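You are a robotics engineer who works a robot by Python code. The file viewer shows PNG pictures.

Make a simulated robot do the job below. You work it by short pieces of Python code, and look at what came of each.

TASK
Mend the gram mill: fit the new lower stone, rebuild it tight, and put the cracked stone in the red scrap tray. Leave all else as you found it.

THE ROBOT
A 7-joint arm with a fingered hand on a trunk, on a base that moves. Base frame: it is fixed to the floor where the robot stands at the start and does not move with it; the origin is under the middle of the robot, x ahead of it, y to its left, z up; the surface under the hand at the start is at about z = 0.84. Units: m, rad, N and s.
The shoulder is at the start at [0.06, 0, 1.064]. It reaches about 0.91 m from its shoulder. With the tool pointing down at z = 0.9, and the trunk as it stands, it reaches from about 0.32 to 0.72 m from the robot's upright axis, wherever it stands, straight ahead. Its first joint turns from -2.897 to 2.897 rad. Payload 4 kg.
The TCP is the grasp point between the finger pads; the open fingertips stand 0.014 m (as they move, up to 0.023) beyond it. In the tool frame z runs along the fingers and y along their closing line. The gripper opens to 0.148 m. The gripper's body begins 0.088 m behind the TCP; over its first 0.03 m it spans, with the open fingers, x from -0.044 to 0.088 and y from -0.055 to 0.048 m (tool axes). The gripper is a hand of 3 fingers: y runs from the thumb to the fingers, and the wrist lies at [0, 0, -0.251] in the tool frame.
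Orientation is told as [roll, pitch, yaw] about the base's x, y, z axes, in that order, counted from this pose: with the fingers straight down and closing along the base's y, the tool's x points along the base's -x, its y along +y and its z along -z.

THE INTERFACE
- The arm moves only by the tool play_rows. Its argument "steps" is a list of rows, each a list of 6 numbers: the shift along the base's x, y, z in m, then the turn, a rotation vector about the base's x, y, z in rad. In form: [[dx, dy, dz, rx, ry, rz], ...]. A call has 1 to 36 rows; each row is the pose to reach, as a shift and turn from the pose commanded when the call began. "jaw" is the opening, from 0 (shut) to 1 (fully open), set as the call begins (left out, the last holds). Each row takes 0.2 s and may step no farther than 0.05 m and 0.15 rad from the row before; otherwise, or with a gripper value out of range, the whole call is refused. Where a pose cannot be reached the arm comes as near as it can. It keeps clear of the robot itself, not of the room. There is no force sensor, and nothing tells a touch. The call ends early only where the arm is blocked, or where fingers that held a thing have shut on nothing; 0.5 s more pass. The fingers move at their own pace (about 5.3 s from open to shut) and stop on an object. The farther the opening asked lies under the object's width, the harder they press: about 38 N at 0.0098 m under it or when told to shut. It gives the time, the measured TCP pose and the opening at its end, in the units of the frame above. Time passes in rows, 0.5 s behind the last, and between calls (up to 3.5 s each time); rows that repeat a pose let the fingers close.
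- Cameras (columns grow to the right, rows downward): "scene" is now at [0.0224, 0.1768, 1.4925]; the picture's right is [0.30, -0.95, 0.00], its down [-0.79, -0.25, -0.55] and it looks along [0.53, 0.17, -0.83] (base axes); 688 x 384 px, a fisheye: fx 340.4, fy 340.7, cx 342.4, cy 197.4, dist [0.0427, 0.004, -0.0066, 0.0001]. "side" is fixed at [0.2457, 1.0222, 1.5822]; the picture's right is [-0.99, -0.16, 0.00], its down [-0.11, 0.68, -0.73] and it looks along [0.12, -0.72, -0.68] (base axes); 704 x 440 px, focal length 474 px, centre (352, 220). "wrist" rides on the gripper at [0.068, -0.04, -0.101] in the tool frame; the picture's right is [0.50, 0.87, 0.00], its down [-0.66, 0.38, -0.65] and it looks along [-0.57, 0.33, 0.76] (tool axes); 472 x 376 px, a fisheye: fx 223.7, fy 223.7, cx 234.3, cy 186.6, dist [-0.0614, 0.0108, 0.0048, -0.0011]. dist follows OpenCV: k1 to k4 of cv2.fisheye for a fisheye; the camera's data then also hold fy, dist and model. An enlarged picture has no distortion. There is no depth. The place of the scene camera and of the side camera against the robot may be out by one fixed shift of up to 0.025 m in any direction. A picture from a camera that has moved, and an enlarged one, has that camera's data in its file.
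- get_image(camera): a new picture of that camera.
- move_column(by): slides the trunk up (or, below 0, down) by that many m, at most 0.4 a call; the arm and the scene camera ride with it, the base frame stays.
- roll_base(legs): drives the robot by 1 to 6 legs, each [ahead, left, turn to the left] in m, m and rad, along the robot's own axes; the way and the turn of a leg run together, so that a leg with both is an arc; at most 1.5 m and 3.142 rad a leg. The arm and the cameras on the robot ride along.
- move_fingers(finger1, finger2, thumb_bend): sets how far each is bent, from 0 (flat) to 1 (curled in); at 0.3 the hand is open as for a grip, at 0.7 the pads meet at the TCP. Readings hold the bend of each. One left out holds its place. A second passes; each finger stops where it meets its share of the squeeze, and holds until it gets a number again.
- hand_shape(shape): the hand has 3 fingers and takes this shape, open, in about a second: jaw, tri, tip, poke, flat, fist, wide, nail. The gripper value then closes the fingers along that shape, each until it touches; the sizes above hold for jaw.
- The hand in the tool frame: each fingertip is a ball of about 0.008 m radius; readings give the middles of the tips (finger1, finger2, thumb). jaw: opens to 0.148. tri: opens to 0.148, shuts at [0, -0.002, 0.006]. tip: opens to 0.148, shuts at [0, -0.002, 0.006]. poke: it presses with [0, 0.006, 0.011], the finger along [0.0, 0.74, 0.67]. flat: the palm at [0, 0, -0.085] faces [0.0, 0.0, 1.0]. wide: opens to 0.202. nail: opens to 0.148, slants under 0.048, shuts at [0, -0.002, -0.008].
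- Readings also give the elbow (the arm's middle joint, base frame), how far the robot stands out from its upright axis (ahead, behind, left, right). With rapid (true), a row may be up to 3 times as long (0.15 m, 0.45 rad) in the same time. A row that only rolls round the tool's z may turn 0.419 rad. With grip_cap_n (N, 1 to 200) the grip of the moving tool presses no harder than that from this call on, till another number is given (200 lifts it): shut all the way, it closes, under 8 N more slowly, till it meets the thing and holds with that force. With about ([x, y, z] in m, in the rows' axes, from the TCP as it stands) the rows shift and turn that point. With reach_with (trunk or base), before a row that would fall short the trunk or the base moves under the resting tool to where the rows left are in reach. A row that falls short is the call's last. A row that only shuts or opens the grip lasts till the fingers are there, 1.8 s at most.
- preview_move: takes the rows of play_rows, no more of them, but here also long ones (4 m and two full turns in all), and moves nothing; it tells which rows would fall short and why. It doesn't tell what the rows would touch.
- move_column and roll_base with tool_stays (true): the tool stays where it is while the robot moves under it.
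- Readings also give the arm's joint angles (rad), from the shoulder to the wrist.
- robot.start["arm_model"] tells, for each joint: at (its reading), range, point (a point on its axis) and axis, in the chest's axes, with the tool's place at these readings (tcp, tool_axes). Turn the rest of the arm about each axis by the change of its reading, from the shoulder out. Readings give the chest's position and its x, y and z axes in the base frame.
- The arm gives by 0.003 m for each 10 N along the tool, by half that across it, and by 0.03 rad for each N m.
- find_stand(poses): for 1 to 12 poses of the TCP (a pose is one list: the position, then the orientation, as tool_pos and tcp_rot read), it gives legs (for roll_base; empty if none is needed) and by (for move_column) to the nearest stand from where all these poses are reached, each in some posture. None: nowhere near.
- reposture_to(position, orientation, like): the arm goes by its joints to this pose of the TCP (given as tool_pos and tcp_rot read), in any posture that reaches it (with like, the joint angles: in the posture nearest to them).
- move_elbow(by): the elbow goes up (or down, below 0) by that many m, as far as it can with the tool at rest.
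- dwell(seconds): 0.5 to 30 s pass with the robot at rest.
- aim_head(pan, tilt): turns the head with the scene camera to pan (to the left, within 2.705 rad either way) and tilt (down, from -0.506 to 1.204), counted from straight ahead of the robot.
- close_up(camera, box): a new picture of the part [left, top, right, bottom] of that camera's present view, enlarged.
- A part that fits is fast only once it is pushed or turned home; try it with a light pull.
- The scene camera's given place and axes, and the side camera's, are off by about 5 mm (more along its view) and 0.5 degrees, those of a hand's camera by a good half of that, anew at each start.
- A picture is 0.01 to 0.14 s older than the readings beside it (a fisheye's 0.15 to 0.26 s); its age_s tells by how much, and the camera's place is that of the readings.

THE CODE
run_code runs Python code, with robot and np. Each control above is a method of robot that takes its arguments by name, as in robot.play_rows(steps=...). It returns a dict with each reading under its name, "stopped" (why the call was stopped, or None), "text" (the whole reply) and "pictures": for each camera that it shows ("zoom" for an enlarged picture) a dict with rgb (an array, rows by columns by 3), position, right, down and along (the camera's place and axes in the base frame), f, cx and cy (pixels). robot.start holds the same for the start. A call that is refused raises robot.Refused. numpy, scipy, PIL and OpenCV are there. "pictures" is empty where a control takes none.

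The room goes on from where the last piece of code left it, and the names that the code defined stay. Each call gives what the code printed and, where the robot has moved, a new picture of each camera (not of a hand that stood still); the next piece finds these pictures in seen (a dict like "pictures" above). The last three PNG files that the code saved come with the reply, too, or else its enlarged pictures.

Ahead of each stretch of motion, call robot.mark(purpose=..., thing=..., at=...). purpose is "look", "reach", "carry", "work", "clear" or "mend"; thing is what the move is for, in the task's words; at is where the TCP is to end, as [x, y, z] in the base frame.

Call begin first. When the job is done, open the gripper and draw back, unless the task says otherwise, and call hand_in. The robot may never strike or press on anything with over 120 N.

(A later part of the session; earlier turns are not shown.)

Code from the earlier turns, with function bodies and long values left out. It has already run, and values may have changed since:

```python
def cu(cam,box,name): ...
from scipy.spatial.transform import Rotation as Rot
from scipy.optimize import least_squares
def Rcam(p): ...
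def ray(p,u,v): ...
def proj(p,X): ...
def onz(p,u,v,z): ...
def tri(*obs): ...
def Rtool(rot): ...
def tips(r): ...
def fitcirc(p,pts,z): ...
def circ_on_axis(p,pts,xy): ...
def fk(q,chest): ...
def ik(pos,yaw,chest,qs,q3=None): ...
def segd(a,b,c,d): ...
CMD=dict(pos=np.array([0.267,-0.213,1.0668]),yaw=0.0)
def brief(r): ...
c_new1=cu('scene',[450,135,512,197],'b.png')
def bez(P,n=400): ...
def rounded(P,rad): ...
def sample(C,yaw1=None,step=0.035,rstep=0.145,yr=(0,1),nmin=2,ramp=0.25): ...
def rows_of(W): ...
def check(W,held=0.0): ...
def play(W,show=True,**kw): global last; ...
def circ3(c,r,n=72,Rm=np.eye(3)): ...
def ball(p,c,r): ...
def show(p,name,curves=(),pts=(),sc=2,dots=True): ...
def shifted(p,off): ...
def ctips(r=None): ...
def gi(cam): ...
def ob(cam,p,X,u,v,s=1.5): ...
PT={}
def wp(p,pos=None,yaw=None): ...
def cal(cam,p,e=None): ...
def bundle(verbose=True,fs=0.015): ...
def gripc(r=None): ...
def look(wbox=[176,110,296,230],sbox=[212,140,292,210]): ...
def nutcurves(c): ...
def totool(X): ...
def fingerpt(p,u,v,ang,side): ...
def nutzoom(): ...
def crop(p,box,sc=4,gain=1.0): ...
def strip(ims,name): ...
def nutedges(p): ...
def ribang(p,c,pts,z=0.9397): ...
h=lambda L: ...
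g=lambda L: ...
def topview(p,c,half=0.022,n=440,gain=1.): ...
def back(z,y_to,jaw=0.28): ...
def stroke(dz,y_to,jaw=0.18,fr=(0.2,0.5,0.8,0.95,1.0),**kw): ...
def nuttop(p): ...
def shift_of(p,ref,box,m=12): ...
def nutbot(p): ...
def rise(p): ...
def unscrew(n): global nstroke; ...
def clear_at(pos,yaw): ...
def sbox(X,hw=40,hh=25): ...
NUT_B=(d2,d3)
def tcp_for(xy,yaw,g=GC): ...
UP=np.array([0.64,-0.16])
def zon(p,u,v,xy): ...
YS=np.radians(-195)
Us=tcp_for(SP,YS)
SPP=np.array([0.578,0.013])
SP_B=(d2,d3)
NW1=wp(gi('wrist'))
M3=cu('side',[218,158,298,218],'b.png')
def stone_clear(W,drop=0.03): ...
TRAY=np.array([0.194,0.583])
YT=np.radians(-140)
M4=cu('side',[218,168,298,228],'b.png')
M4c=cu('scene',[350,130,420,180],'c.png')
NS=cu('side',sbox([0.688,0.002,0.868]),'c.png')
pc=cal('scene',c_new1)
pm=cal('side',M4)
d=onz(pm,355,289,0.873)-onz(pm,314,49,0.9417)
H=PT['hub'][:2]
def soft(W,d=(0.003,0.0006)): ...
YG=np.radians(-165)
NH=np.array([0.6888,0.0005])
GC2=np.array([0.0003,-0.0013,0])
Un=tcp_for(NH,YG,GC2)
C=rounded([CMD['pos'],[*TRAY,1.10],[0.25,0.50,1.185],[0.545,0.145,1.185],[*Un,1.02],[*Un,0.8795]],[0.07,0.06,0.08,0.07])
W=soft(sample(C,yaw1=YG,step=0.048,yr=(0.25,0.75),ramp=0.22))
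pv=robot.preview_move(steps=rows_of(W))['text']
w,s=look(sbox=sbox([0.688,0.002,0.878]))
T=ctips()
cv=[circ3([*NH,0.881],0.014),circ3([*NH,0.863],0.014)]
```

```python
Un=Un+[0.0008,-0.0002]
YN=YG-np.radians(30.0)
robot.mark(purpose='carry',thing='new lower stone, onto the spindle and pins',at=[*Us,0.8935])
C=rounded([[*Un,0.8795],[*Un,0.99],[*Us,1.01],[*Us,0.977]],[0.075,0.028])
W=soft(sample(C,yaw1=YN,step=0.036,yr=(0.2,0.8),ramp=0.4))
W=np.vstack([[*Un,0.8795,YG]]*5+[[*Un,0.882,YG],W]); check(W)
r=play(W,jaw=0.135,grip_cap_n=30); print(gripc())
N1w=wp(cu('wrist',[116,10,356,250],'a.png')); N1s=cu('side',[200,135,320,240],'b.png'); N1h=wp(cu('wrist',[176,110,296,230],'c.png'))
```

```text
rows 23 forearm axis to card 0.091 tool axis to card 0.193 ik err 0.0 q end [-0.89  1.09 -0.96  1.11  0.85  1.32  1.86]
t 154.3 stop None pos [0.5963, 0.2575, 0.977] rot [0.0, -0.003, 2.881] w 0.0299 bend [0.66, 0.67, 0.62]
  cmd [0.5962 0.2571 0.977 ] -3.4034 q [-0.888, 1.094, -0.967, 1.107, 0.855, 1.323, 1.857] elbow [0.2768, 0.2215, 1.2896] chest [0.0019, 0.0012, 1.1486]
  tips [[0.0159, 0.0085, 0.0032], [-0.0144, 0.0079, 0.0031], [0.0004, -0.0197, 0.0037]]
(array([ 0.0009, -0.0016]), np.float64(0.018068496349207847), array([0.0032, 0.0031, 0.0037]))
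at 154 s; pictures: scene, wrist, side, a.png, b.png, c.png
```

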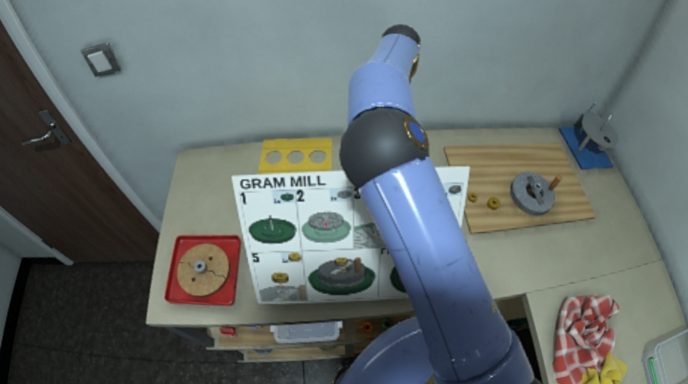

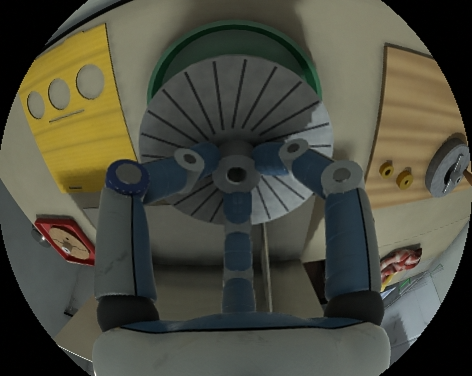

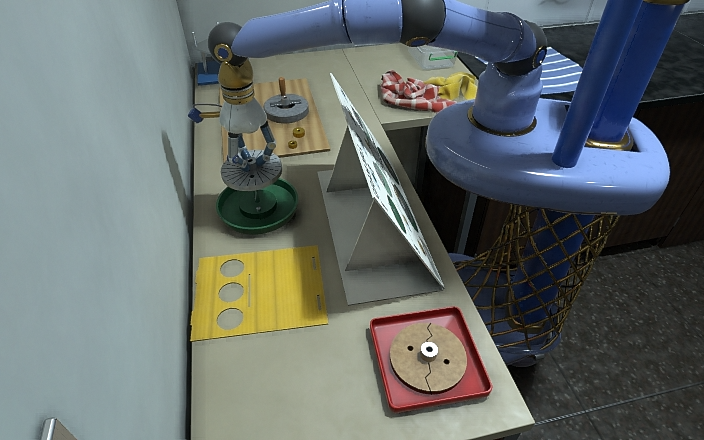

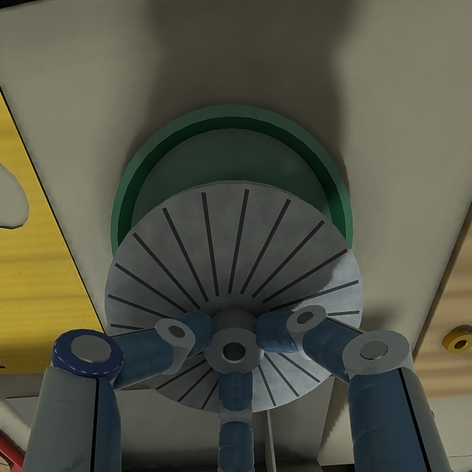

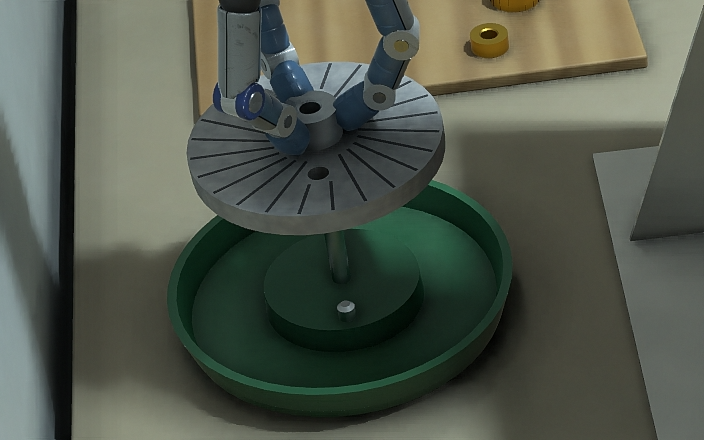

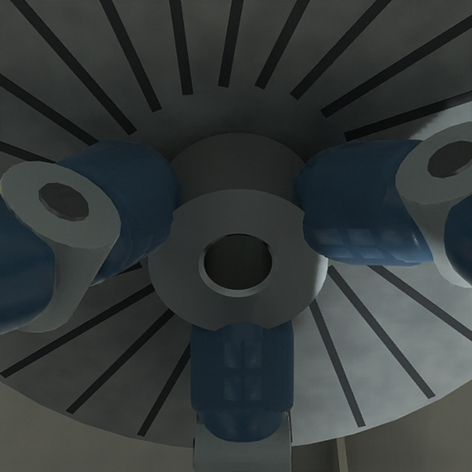

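```python
N1s2=cu('side',[211,145,291,195],'b.png'); N1w2=wp(cu('wrist',[140,40,332,232],'a.png'))
AX=np.array([0.5965,0.2577])
def stonecv(c,ang,Rm=np.eye(3)):
    c=np.array(c); e=Rm@[np.cos(ang),np.sin(ang),0]; n=Rm[:,2]
    cv=[circ3(c,0.065,160,Rm),circ3(c+n*0.018,0.014,50,Rm),circ3(c+n*0.018,0.0062,30,Rm),circ3(c+e*0.032,0.0052,30,Rm)]
    a=ang+np.radians(7.5+15*np.arange(24))
    for rr in (0.022,0.045,0.055,0.0635): cv.append(c+np.c_[rr*np.cos(a),rr*np.sin(a),0*a]@Rm.T)
    return cv
cv=stonecv([*AX,0.9615],np.radians(112.8))
show(cal('wrist',N1w2),'a.png',cv+[circ3([*AX,0.865],0.0935,200)])
show(cal('side',N1s2),'b.png',cv)
```

```text
at 154 s; pictures: a.png, b.png
```

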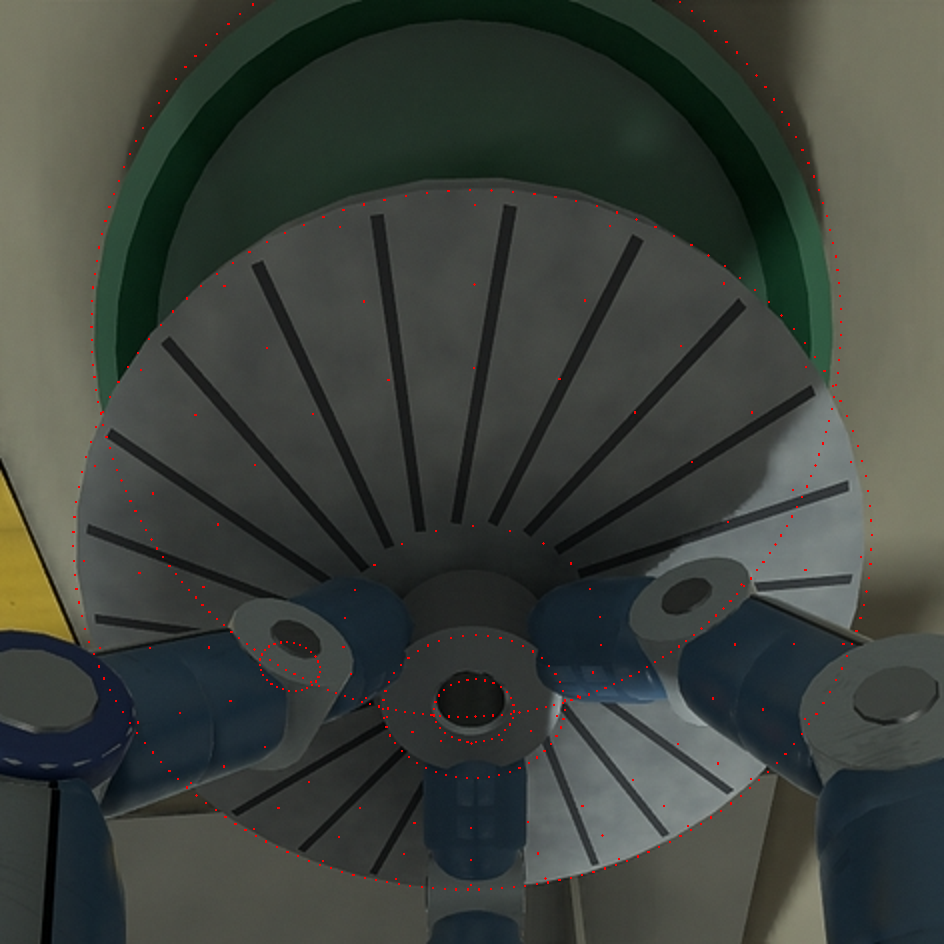

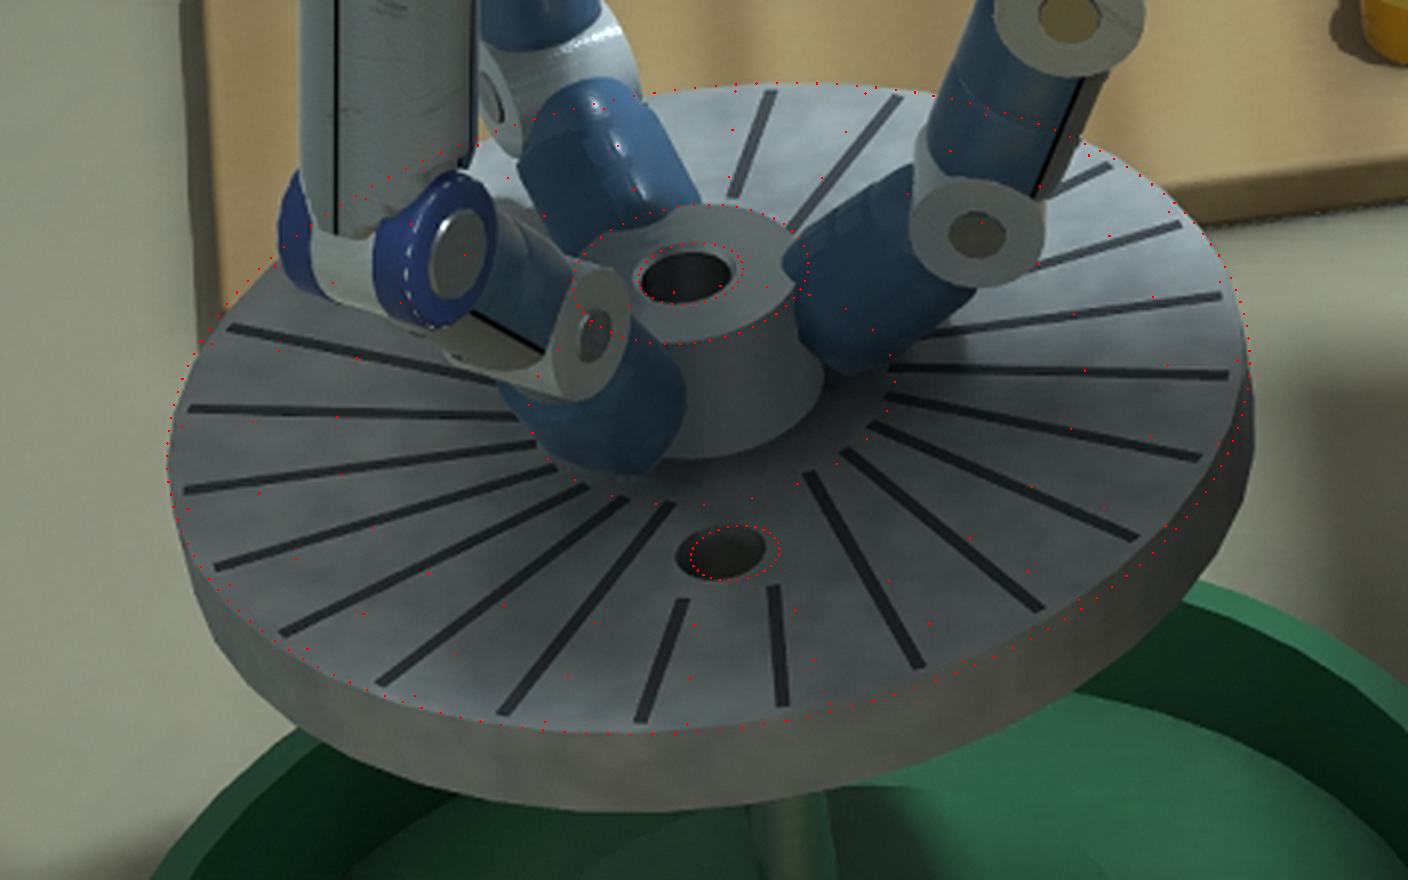

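```python
so=h([(783,706),(640,722),(502,714),(380,685),(283,634),(216,568),(184,491),(189,409),(229,327),(920,668),(1042,609),(1136,539),(1201,458),(1228,375),(1220,296),(1180,225),(1111,165),(899,96),(771,91)])
wo=h([(96,619),(88,528),(109,433),(165,340),(257,263),(377,215),(510,206),(638,237),(743,302),(813,391),(848,486),(851,579),(731,792),(665,834),(595,864),(373,873),(302,850),(235,813)])
ps,pw=cal('side',N1s2),cal('wrist',N1w2)
def angs(p,L,z): return np.array([np.degrees(np.arctan2(*(onz(p,u,v,z)[:2]-AX)[::-1])) for u,v in L])
a_s,a_w=angs(ps,so,0.9615),angs(pw,wo,0.9615); print(a_s.round(1),a_w.round(1))
st=360/26; a0=a_s[0]
ks=np.round((a_s-a0)/st); kw=np.round((a_w-a0)/st)
def model(x,k):
    Rm=Rot.from_rotvec([x[3],x[4],0]).as_matrix(); a=np.radians(x[5]+k*st)
    return x[:3]+np.c_[x[6]*np.cos(a),x[6]*np.sin(a),0*a]@Rm.T,Rm
def fit(ws,ww):
    def f(x):
        Ps,Rm=model(x,ks); Pw,_=model(x,kw); hubc=x[:3]+Rm[:,2]*0.018
        return np.r_[ws*(proj(ps,Ps)-so).ravel(),ww*(proj(pw,Pw)-wo).ravel(),ws*2*(proj(ps,hubc)[0]-[343,137]),ww*2*(proj(pw,hubc)[0]-[235.5,351])]
    s=least_squares(f,[*AX,0.9615,0,0,a0,0.0635],x_scale=[1e-3]*3+[.01,.01,1,1e-3]); return s.x,np.sqrt(np.mean(s.fun**2))
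for ws,ww in ((1,1),(1,.2),(.2,1)):
    x,e=fit(ws,ww); Rm=model(x,ks)[1]; bot=x[:3]-0.012*Rm[:,2]
    o,d=ray(ps,360,276.3); X=o+d*((x[:3]-o)@Rm[:,2])/(d@Rm[:,2]); v=X-x[:3]
    print(x,round(e,2),'tilt deg',np.degrees(x[3:5]).round(2),'bottom-axis mm',((bot[:2]-AX)*1000).round(2),'hub-axis',((x[:2]+0.018*Rm[:2,2]-AX)*1000).round(2),'hole ang',round(np.degrees(np.arctan2(v[1],v[0])),1))
```

```text
[ 115.4  100.3   85.4   70.8   56.3   41.7   27.    12.2   -3.   130.8
  146.6  161.9  177.5 -167.2 -152.2 -137.5 -122.9  -93.6  -78.7] [ 100.    84.8   70.1   55.3   40.6   26.    11.5   -3.1  -17.9  -32.9
  -47.9  -63.1 -108.9 -124.1 -139.3  175.5  160.5  145.3]
[  0.5969   0.2575   0.9606   0.0356   0.0257 114.8249   0.0637] 9.65 tilt deg [2.04 1.48] bottom-axis mm [0.13 0.23] hub-axis [ 0.9  -0.84] hole ang 110.2
[  0.5969   0.2571   0.9612   0.049    0.0059 115.2052   0.0648] 5.41 tilt deg [2.81 0.34] bottom-axis mm [ 0.32 -0.03] hub-axis [ 0.49 -1.5 ] hole ang 110.0
[  0.5978   0.2585   0.9601  -0.0212   0.0908 115.203    0.0621] 6.41 tilt deg [-1.21  5.2 ] bottom-axis mm [0.18 0.53] hub-axis [2.9  1.17] hole ang 112.1
at 154 s; pictures: none, as the robot has not moved
```

```python
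st=15.0; ks=np.round((a_s-a0)/st); kw=np.round((a_w-a0)/st)
for ws,ww in ((1,1),(1,.2),(.2,1)):
    x,e=fit(ws,ww); Rm=model(x,ks)[1]; bot=x[:3]-0.012*Rm[:,2]
    o,d=ray(ps,360,276.3); X=o+d*((x[:3]-o)@Rm[:,2])/(d@Rm[:,2]); v=X-x[:3]
    print(x,round(e,2),'tilt deg',np.degrees(x[3:5]).round(2),'bottom-axis mm',((bot[:2]-AX)*1000).round(2),'hub-axis',((x[:2]+0.018*Rm[:2,2]-AX)*1000).round(2),'hole ang',round(np.degrees(np.arctan2(v[1],v[0])),1))
print(PT['sp'],onz(cal('side',M4),314,49,0.9418))
```

```text
[  0.5969   0.258    0.9615  -0.0021   0.0196 115.9265   0.0629] 1.3 tilt deg [-0.12  1.13] bottom-axis mm [0.2  0.25] hub-axis [0.79 0.31] hole ang 110.4
[  0.5968   0.2578   0.9617  -0.0022   0.0202 115.8346   0.0631] 0.46 tilt deg [-0.12  1.15] bottom-axis mm [0.06 0.1 ] hub-axis [0.66 0.17] hole ang 110.2
[  0.5972   0.2583   0.9612  -0.0076   0.0196 115.9571   0.0626] 0.52 tilt deg [-0.43  1.12] bottom-axis mm [0.45 0.48] hub-axis [1.03 0.71] hole ang 111.0
[0.5964 0.2577 0.9418] [0.5964 0.2578 0.9418]
at 154 s; pictures: none, as the robot has not moved
```

```python
YN2=YN+np.radians(2.5); Ui=Us+[-0.0004,-0.0002]
r=play([[*Ui,z,YN2] for z in (0.974,0.969,0.963,0.956,0.949,0.941,0.932,0.922,0.913,0.907,0.905)]); print(gripc())
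s=cu('side',[218,158,298,218],'b.png'); w=wp(cu('wrist',[176,110,296,230],'a.png'))
show(cal('side',s),'b.png',stonecv([*AX,0.8895],np.radians(112.8))[:4],[[*AX,0.9418]])
```

```text
t 156.8 stop None pos [0.5962, 0.2565, 0.9052] rot [0.0, -0.004, 2.925] w 0.0299 bend [0.66, 0.67, 0.62]
  cmd [0.5958 0.2569 0.905 ] -3.3598 q [-0.881, 1.197, -0.92, 1.14, 0.916, 1.206, 1.784] elbow [0.2875, 0.2298, 1.2498] chest [0.0019, 0.001, 1.1485]
  tips [[0.0173, 0.0062, 0.0032], [-0.014, 0.0111, 0.0025], [-0.0007, -0.0197, 0.0046]]
(array([ 0.0001, -0.0011]), np.float64(0.018647631961092065), array([0.0032, 0.0025, 0.0046]))
at 157 s; pictures: scene, wrist, side, a.png, b.png
```

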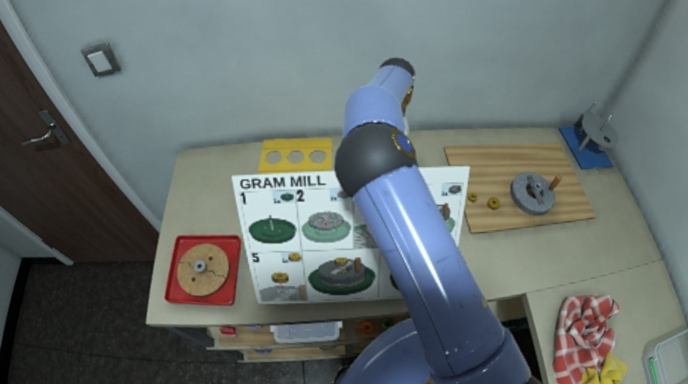

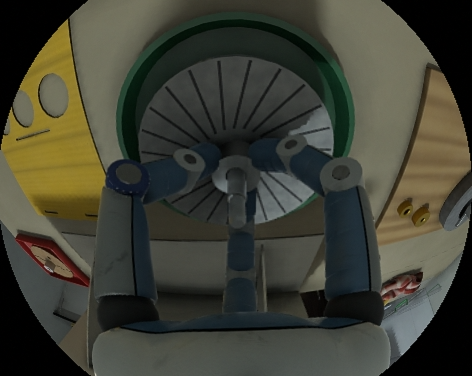

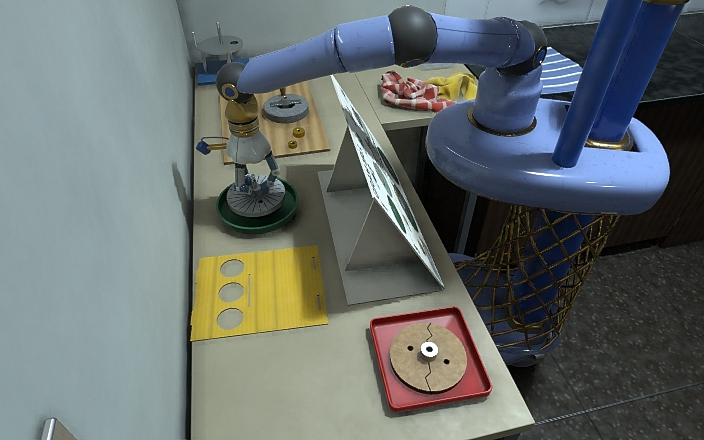

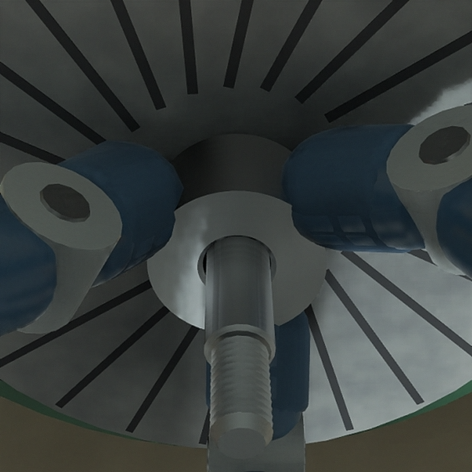

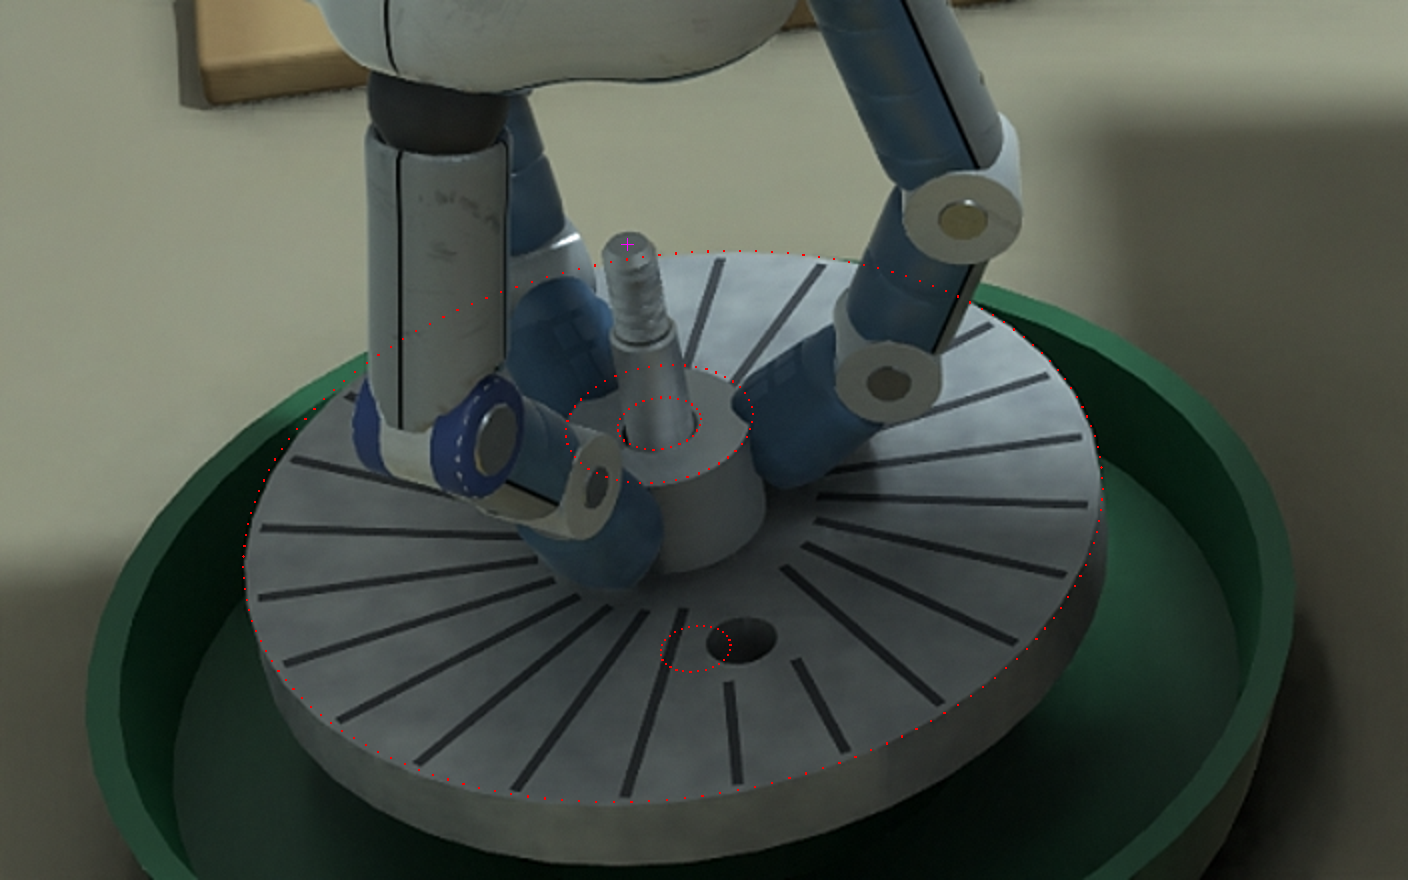

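```python
def holeang(p,u,v,z):
    d=onz(cal('side',p),u,v,z)[:2]-AX; return np.degrees(np.arctan2(d[1],d[0])),np.linalg.norm(d)
ha=holeang(s,371,320.2,0.8895); print(ha)
YN3=YN2-np.radians(ha[0]-112.8)
r=play([[*Ui,0.905-0.002*f,YN2+(YN3-YN2)*f] for f in (0.2,0.55,0.87,1.0)]); print(gripc())
s=cu('side',[218,158,298,218],'b.png'); w=wp(cu('wrist',[176,110,296,230],'a.png'))
show(cal('side',s),'b.png',stonecv([*AX,0.8875],np.radians(112.8))[:4],[[*AX,0.9418]])
```

```text
(np.float64(125.10017900523486), np.float64(0.03242242995089911))
t 157.9 stop None pos [0.5959, 0.2574, 0.9038] rot [0.003, 0.0, 2.711] w 0.0298 bend [0.67, 0.66, 0.62]
  cmd [0.5958 0.2569 0.903 ] -3.5744 q [-0.888, 1.208, -0.941, 1.143, 0.939, 1.211, 1.986] elbow [0.2856, 0.2335, 1.2478] chest [0.0021, 0.0011, 1.1485]
  tips [[0.0149, 0.0076, 0.0034], [-0.0154, 0.0087, 0.0039], [0.0004, -0.0201, 0.0041]]
(array([-0.0006, -0.0019]), np.float64(0.018205162670721486), array([0.0034, 0.0039, 0.0041]))
at 158 s; pictures: scene, wrist, side, a.png, b.png
```

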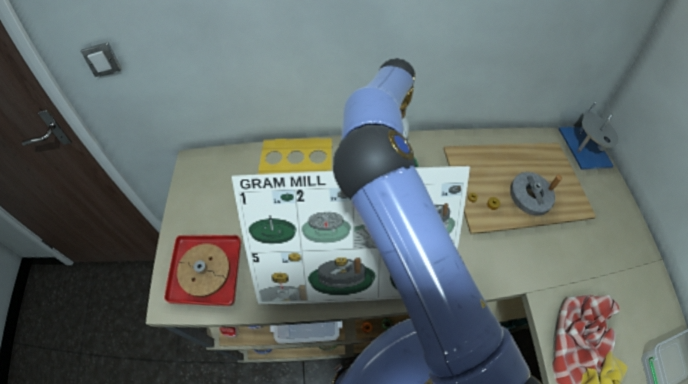

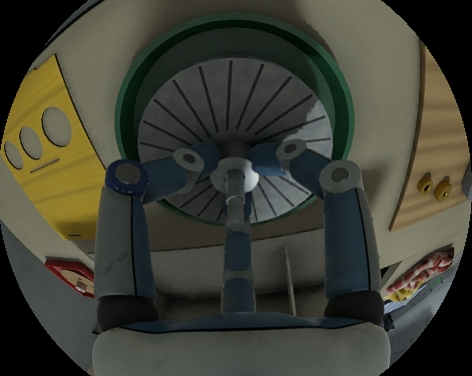

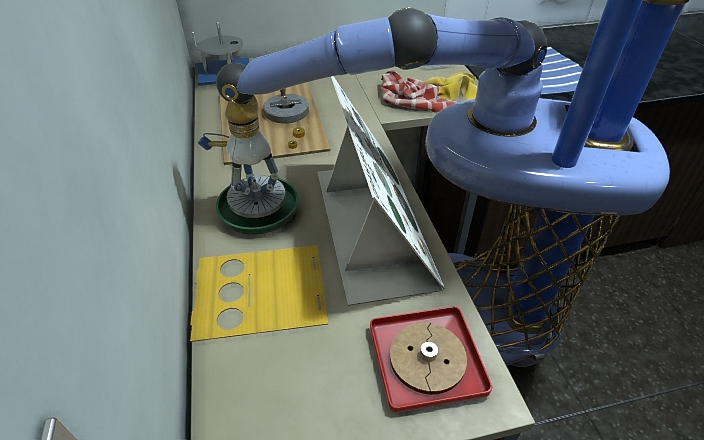

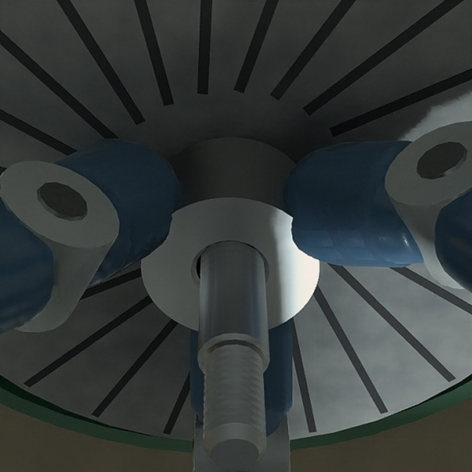

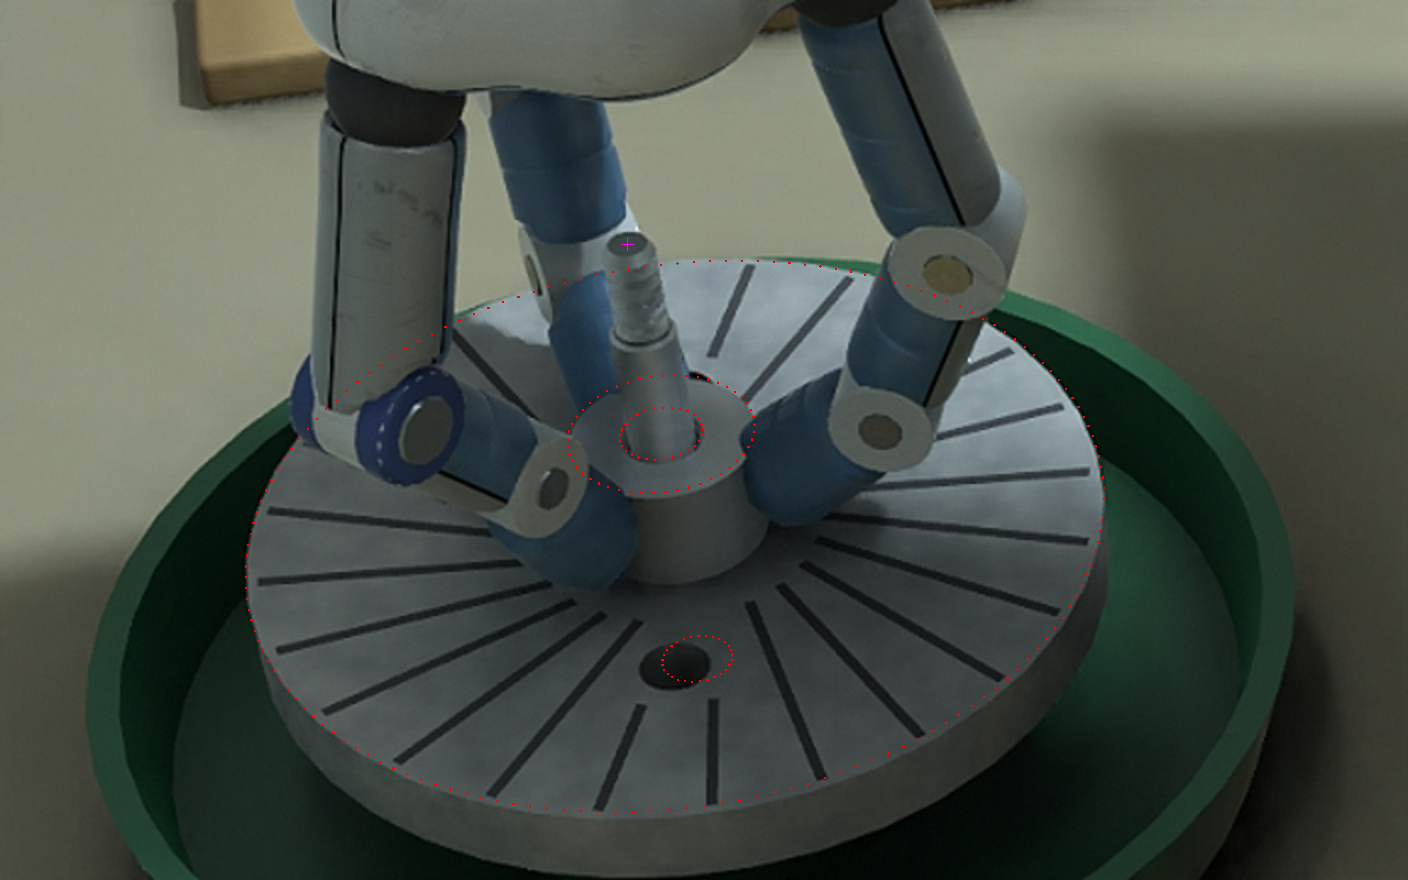

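```python
print(holeang(s,337.5,333,0.8872))
YN4=YN3+np.radians(5)
r=play([[*Ui,z,YN3+(YN4-YN3)*f] for z,f in ((0.9025,0.3),(0.9015,0.65),(0.9003,0.9),(0.8988,1.0),(0.8965,1.0))]); print(gripc())
s=cu('side',[218,158,298,218],'b.png'); w=wp(cu('wrist',[176,110,296,230],'a.png'))
show(cal('side',s),'b.png',stonecv([*AX,0.881],np.radians(112.8))[:4],[[*AX,0.9418]])
```

```text
(np.float64(106.70953476307554), np.float64(0.032663783210644524))
t 159.1 stop None pos [0.5968, 0.2571, 0.8962] rot [0.001, -0.002, 2.796] w 0.0298 bend [0.67, 0.66, 0.62]
  cmd [0.5958 0.2569 0.8965] -3.4872 q [-0.881, 1.211, -0.92, 1.143, 0.929, 1.196, 1.904] elbow [0.2901, 0.2327, 1.2472] chest [0.0021, 0.0008, 1.1485]
  tips [[0.0149, 0.0076, 0.0034], [-0.0154, 0.0087, 0.0039], [0.0004, -0.0201, 0.0041]]
(array([-0.0006, -0.0019]), np.float64(0.018205162670721486), array([0.0034, 0.0039, 0.0041]))
at 159 s; pictures: scene, wrist, side, a.png, b.png
```

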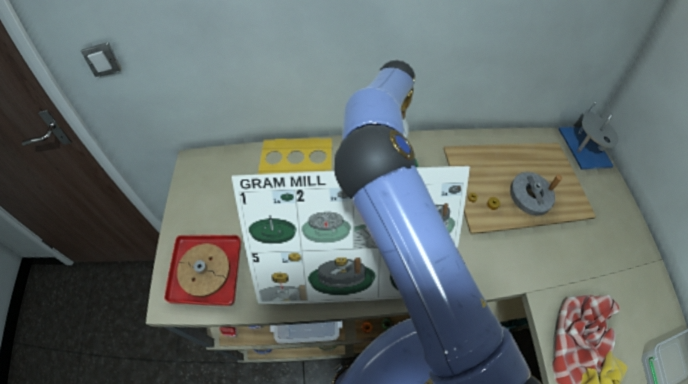

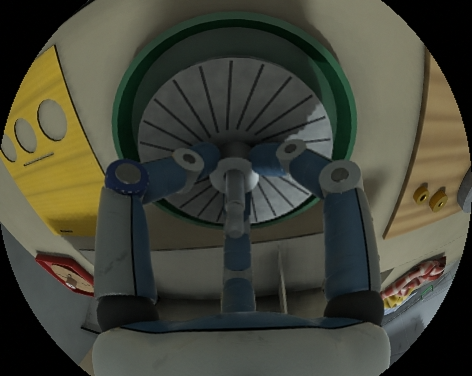

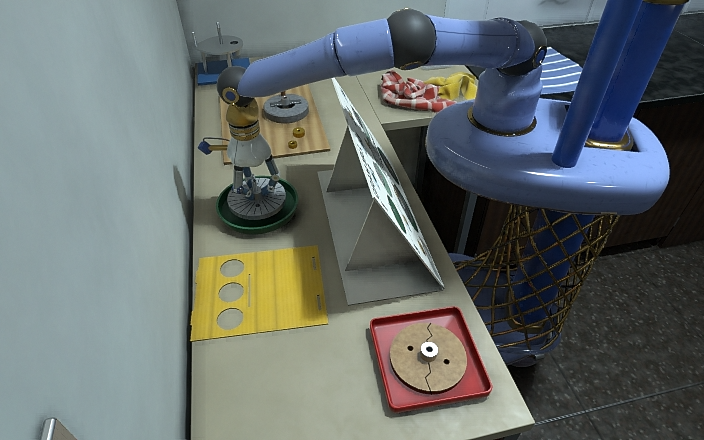

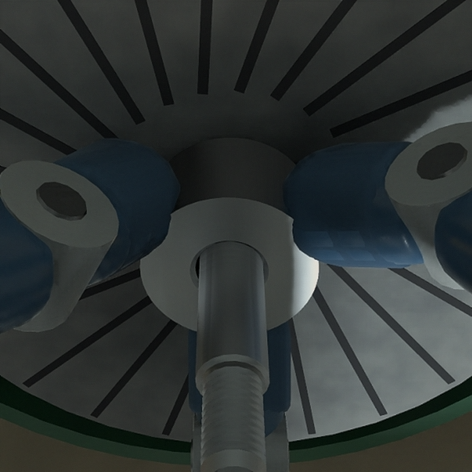

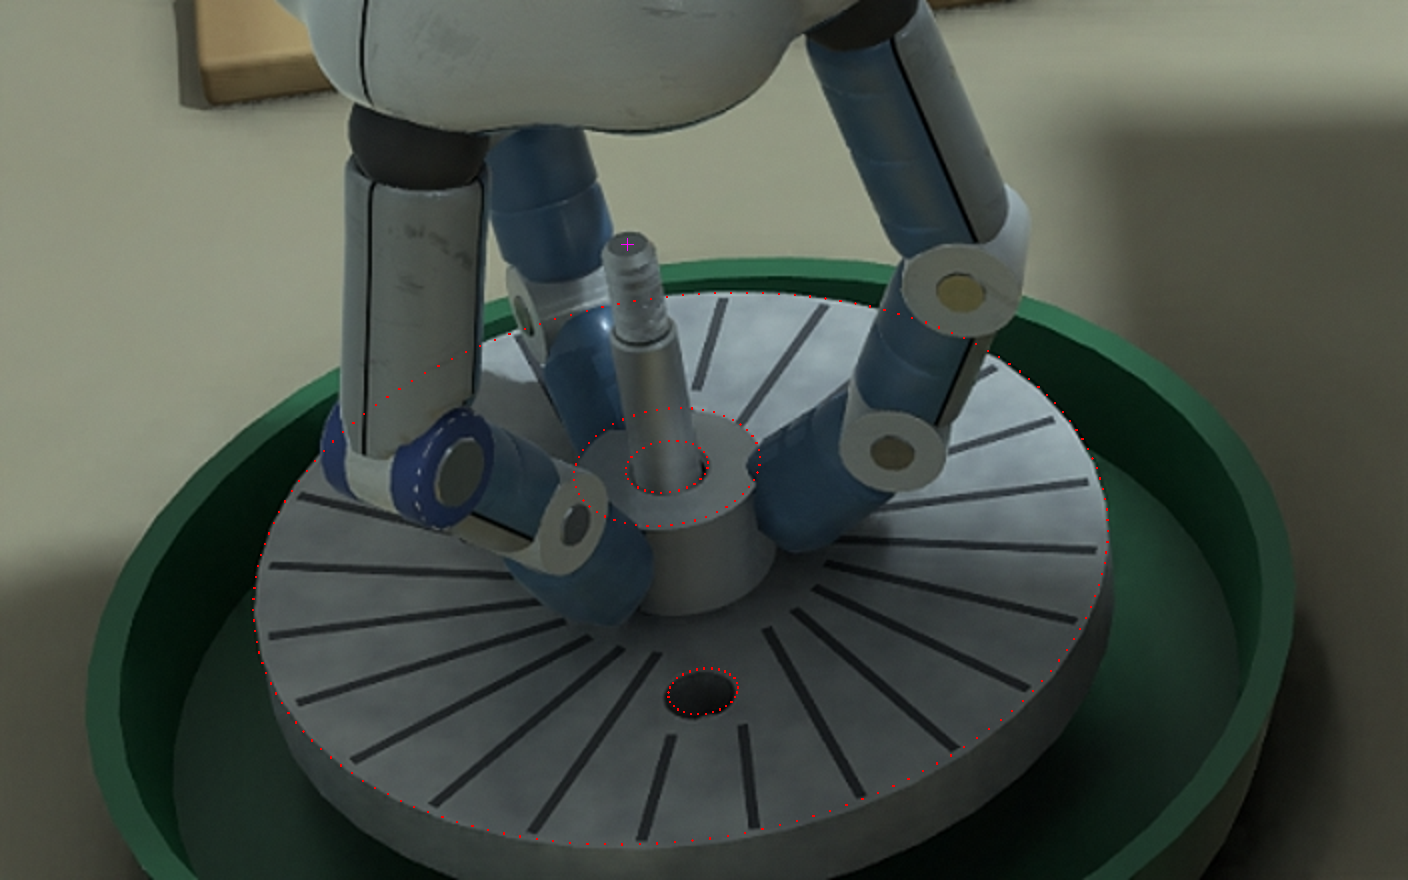

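```python
robot.mark(purpose='work',thing='new lower stone: press home on its pins',at=[*Ui,0.890])
r=play([[*Ui,z,YN4] for z in (0.894,0.8915,0.890)]); print(gripc())
s=cu('side',[218,158,298,218],'b.png')
show(cal('side',s),'b.png',stonecv([*AX,0.877],np.radians(112.8))[:4],[[*AX,0.9418]])
d2,d3=SP_B
print('spacer',tri((cal('wrist',d3),240.5,261),(cal('side',d2),358.5,263.5)),onz(cal('side',d2),358.5,263.5,0.861),onz(cal('wrist',d3),240.5,261,0.861))
print('nut',onz(cal('side',d2),410,154,0.863),onz(cal('wrist',NUT_B[1]),235.5,272.5,0.863))
```

```text
t 159.9 stop None pos [0.5956, 0.2576, 0.8922] rot [0.0, 0.0, 2.796] w 0.0299 bend [0.67, 0.66, 0.62]
  cmd [0.5958 0.2569 0.89  ] -3.4872 q [-0.88, 1.218, -0.915, 1.14, 0.932, 1.189, 1.902] elbow [0.2894, 0.2305, 1.2439] chest [0.0018, 0.0007, 1.1486]
  tips [[0.0149, 0.0076, 0.0034], [-0.0153, 0.0088, 0.0044], [0.0004, -0.0201, 0.0041]]
(array([-0.0006, -0.0019]), np.float64(0.01819754710956065), array([0.0034, 0.0044, 0.0041]))
spacer (array([0.5763, 0.013 , 0.8621]), [0.0009556736258514365, 0.000955673625851211]) [0.5773 0.0125 0.861 ] [0.5745 0.0122 0.861 ]
nut [ 0.5754 -0.0452  0.863 ] [ 0.571  -0.0461  0.863 ]
at 160 s; pictures: scene, wrist, side, b.png
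```

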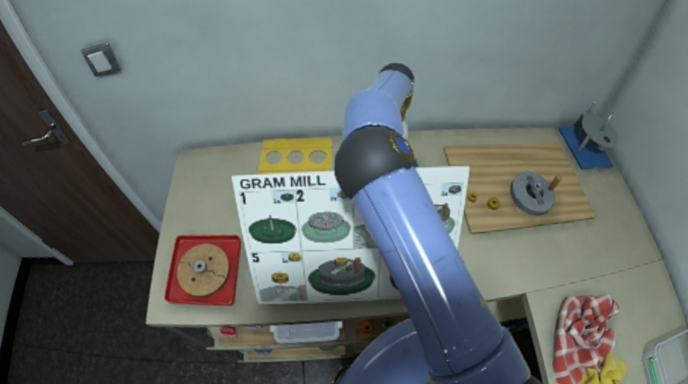

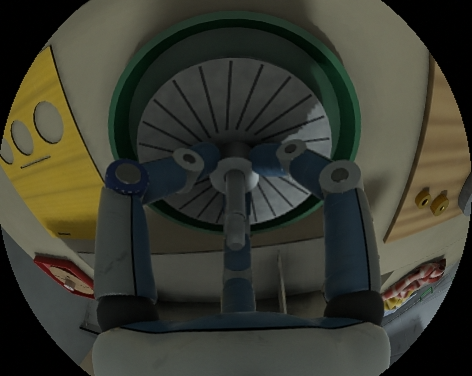

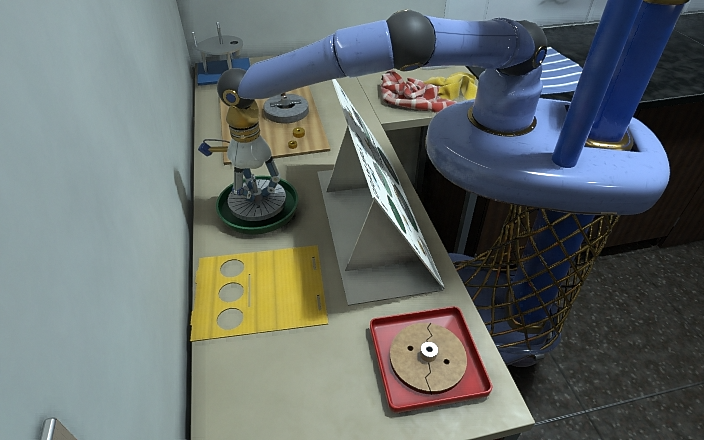

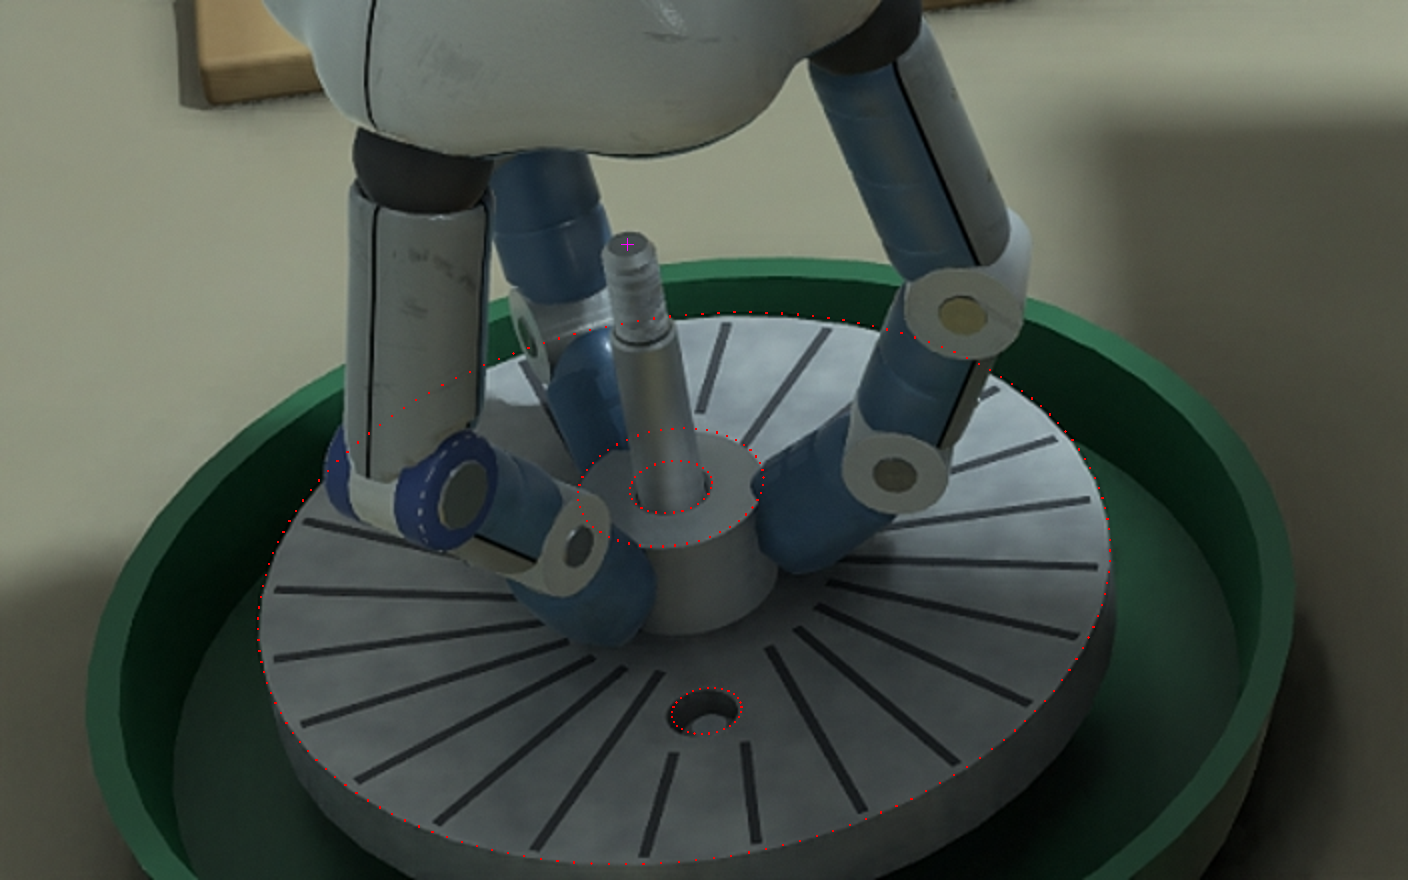

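```python
robot.mark(purpose='clear',thing='new lower stone',at=[*Ui,0.905])
r=play([[*Ui,0.890,YN4],[*Ui,0.895,YN4],[*Ui,0.906,YN4]],jaw=0.26,show=False)
SQ=np.array([0.5773,0.012])
robot.mark(purpose='reach',thing='brass spacer',at=[*SQ,0.8652])
C=rounded([CMD['pos'],[*Ui,0.995],[0.625,0.11,0.98],[*SQ,0.945],[*SQ,0.8655]],[0.03,0.07,0.05])
W=soft(sample(C,yaw1=YS,step=0.044,yr=(0.2,0.7),ramp=0.35)); check(W)
r=play(W)
w,s=look(sbox=sbox([*SPP,0.875])); T=ctips()
M5=cu('side',[218,158,298,218],'c.png'); M5c=cu('scene',[350,130,420,180],'c.png')
strip([crop(M3,(100,100,600,440),1),crop(M5,(100,100,600,440),1),crop(M5c,(100,230,600,480),1)],'c.png')
```

```text
rows 15 forearm axis to card 0.083 tool axis to card 0.145 ik err 0.0 q end [-0.58  1.08 -0.87  1.58  0.97  0.96  1.22]
t 164.9 stop None pos [0.5775, 0.0116, 0.8662] rot [0.001, 0.0, 2.876] w 0.0378 bend [0.6, 0.6, 0.6]
  cmd [0.5773 0.012  0.8655] -3.4034 q [-0.593, 1.098, -0.887, 1.573, 0.984, 0.97, 1.216] elbow [0.3292, 0.1524, 1.2822] chest [0.0017, 0.0009, 1.1488]
  tips [[0.024, 0.014, 0.0055], [-0.0229, 0.0123, 0.0063], [0.0003, -0.0269, 0.0059]]
at 165 s; pictures: scene, wrist, side, a.png, b.png, c.png
```

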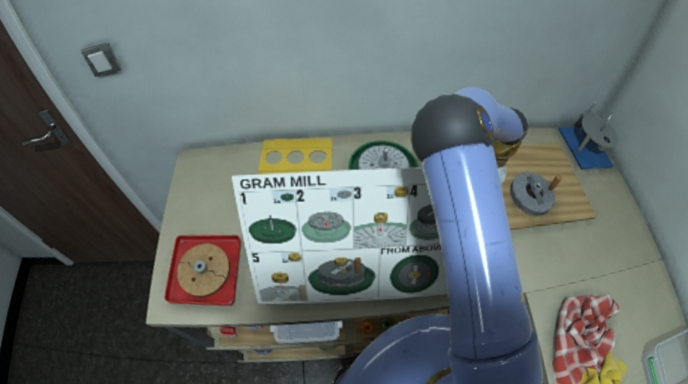

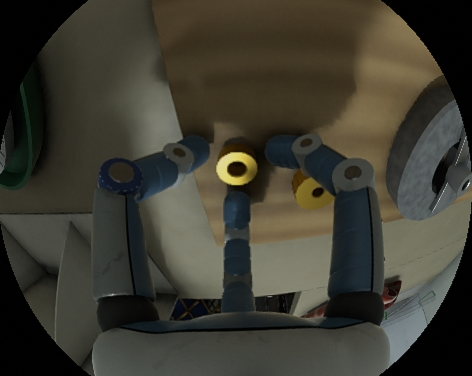

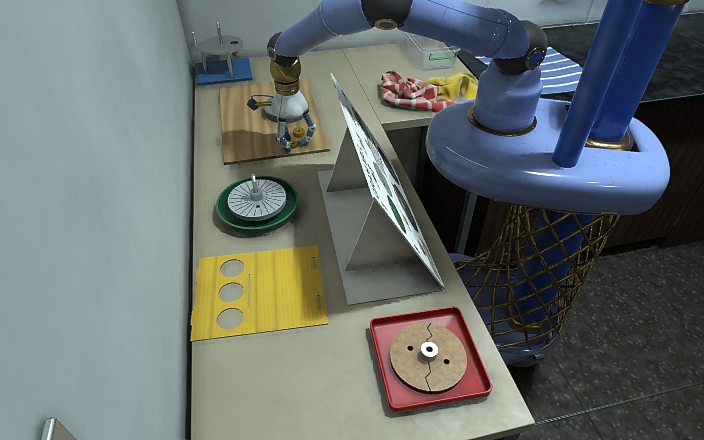

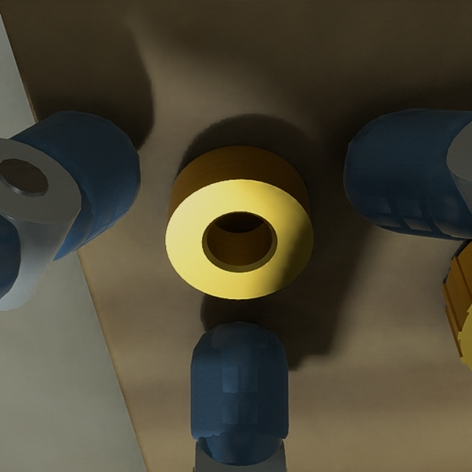

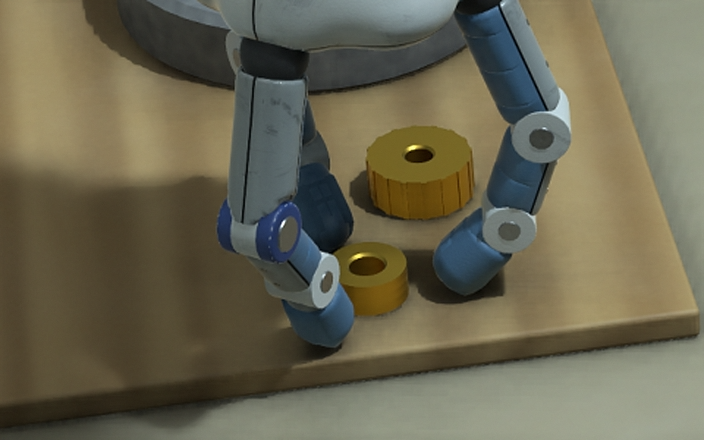

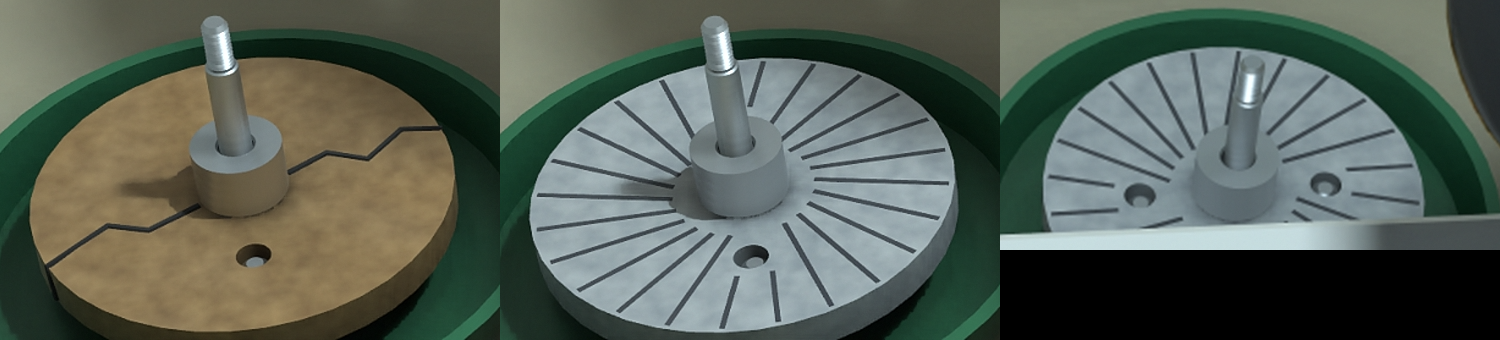

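```python
robot.mark(purpose='carry',thing='brass spacer, onto the spindle',at=[*Us,0.9075])
r=play([[*SQ,0.8642,YS]]*5+[[*SQ,0.867,YS],[*SQ,0.874,YS],[*SQ,0.882,YS]],jaw=0.13,grip_cap_n=10); print(gripc())
w,s=look(sbox=sbox([*SPP,0.875]))
```

```text
t 166.9 stop None pos [0.5763, 0.012, 0.8833] rot [0.001, 0.001, 2.876] w 0.0208 bend [0.65, 0.65, 0.65]
  cmd [0.5773 0.012  0.882 ] -3.4034 q [-0.606, 1.065, -0.904, 1.58, 0.96, 0.991, 1.227] elbow [0.3277, 0.1486, 1.2962] chest [0.0017, 0.0009, 1.1488]
  tips [[0.016, 0.0091, 0.0053], [-0.0144, 0.0091, 0.0044], [0.0001, -0.0169, 0.0053]]
(array([0.0008, 0.0005]), np.float64(0.017447701465451396), array([0.0053, 0.0044, 0.0053]))
at 167 s; pictures: scene, wrist, side, a.png, b.png
```

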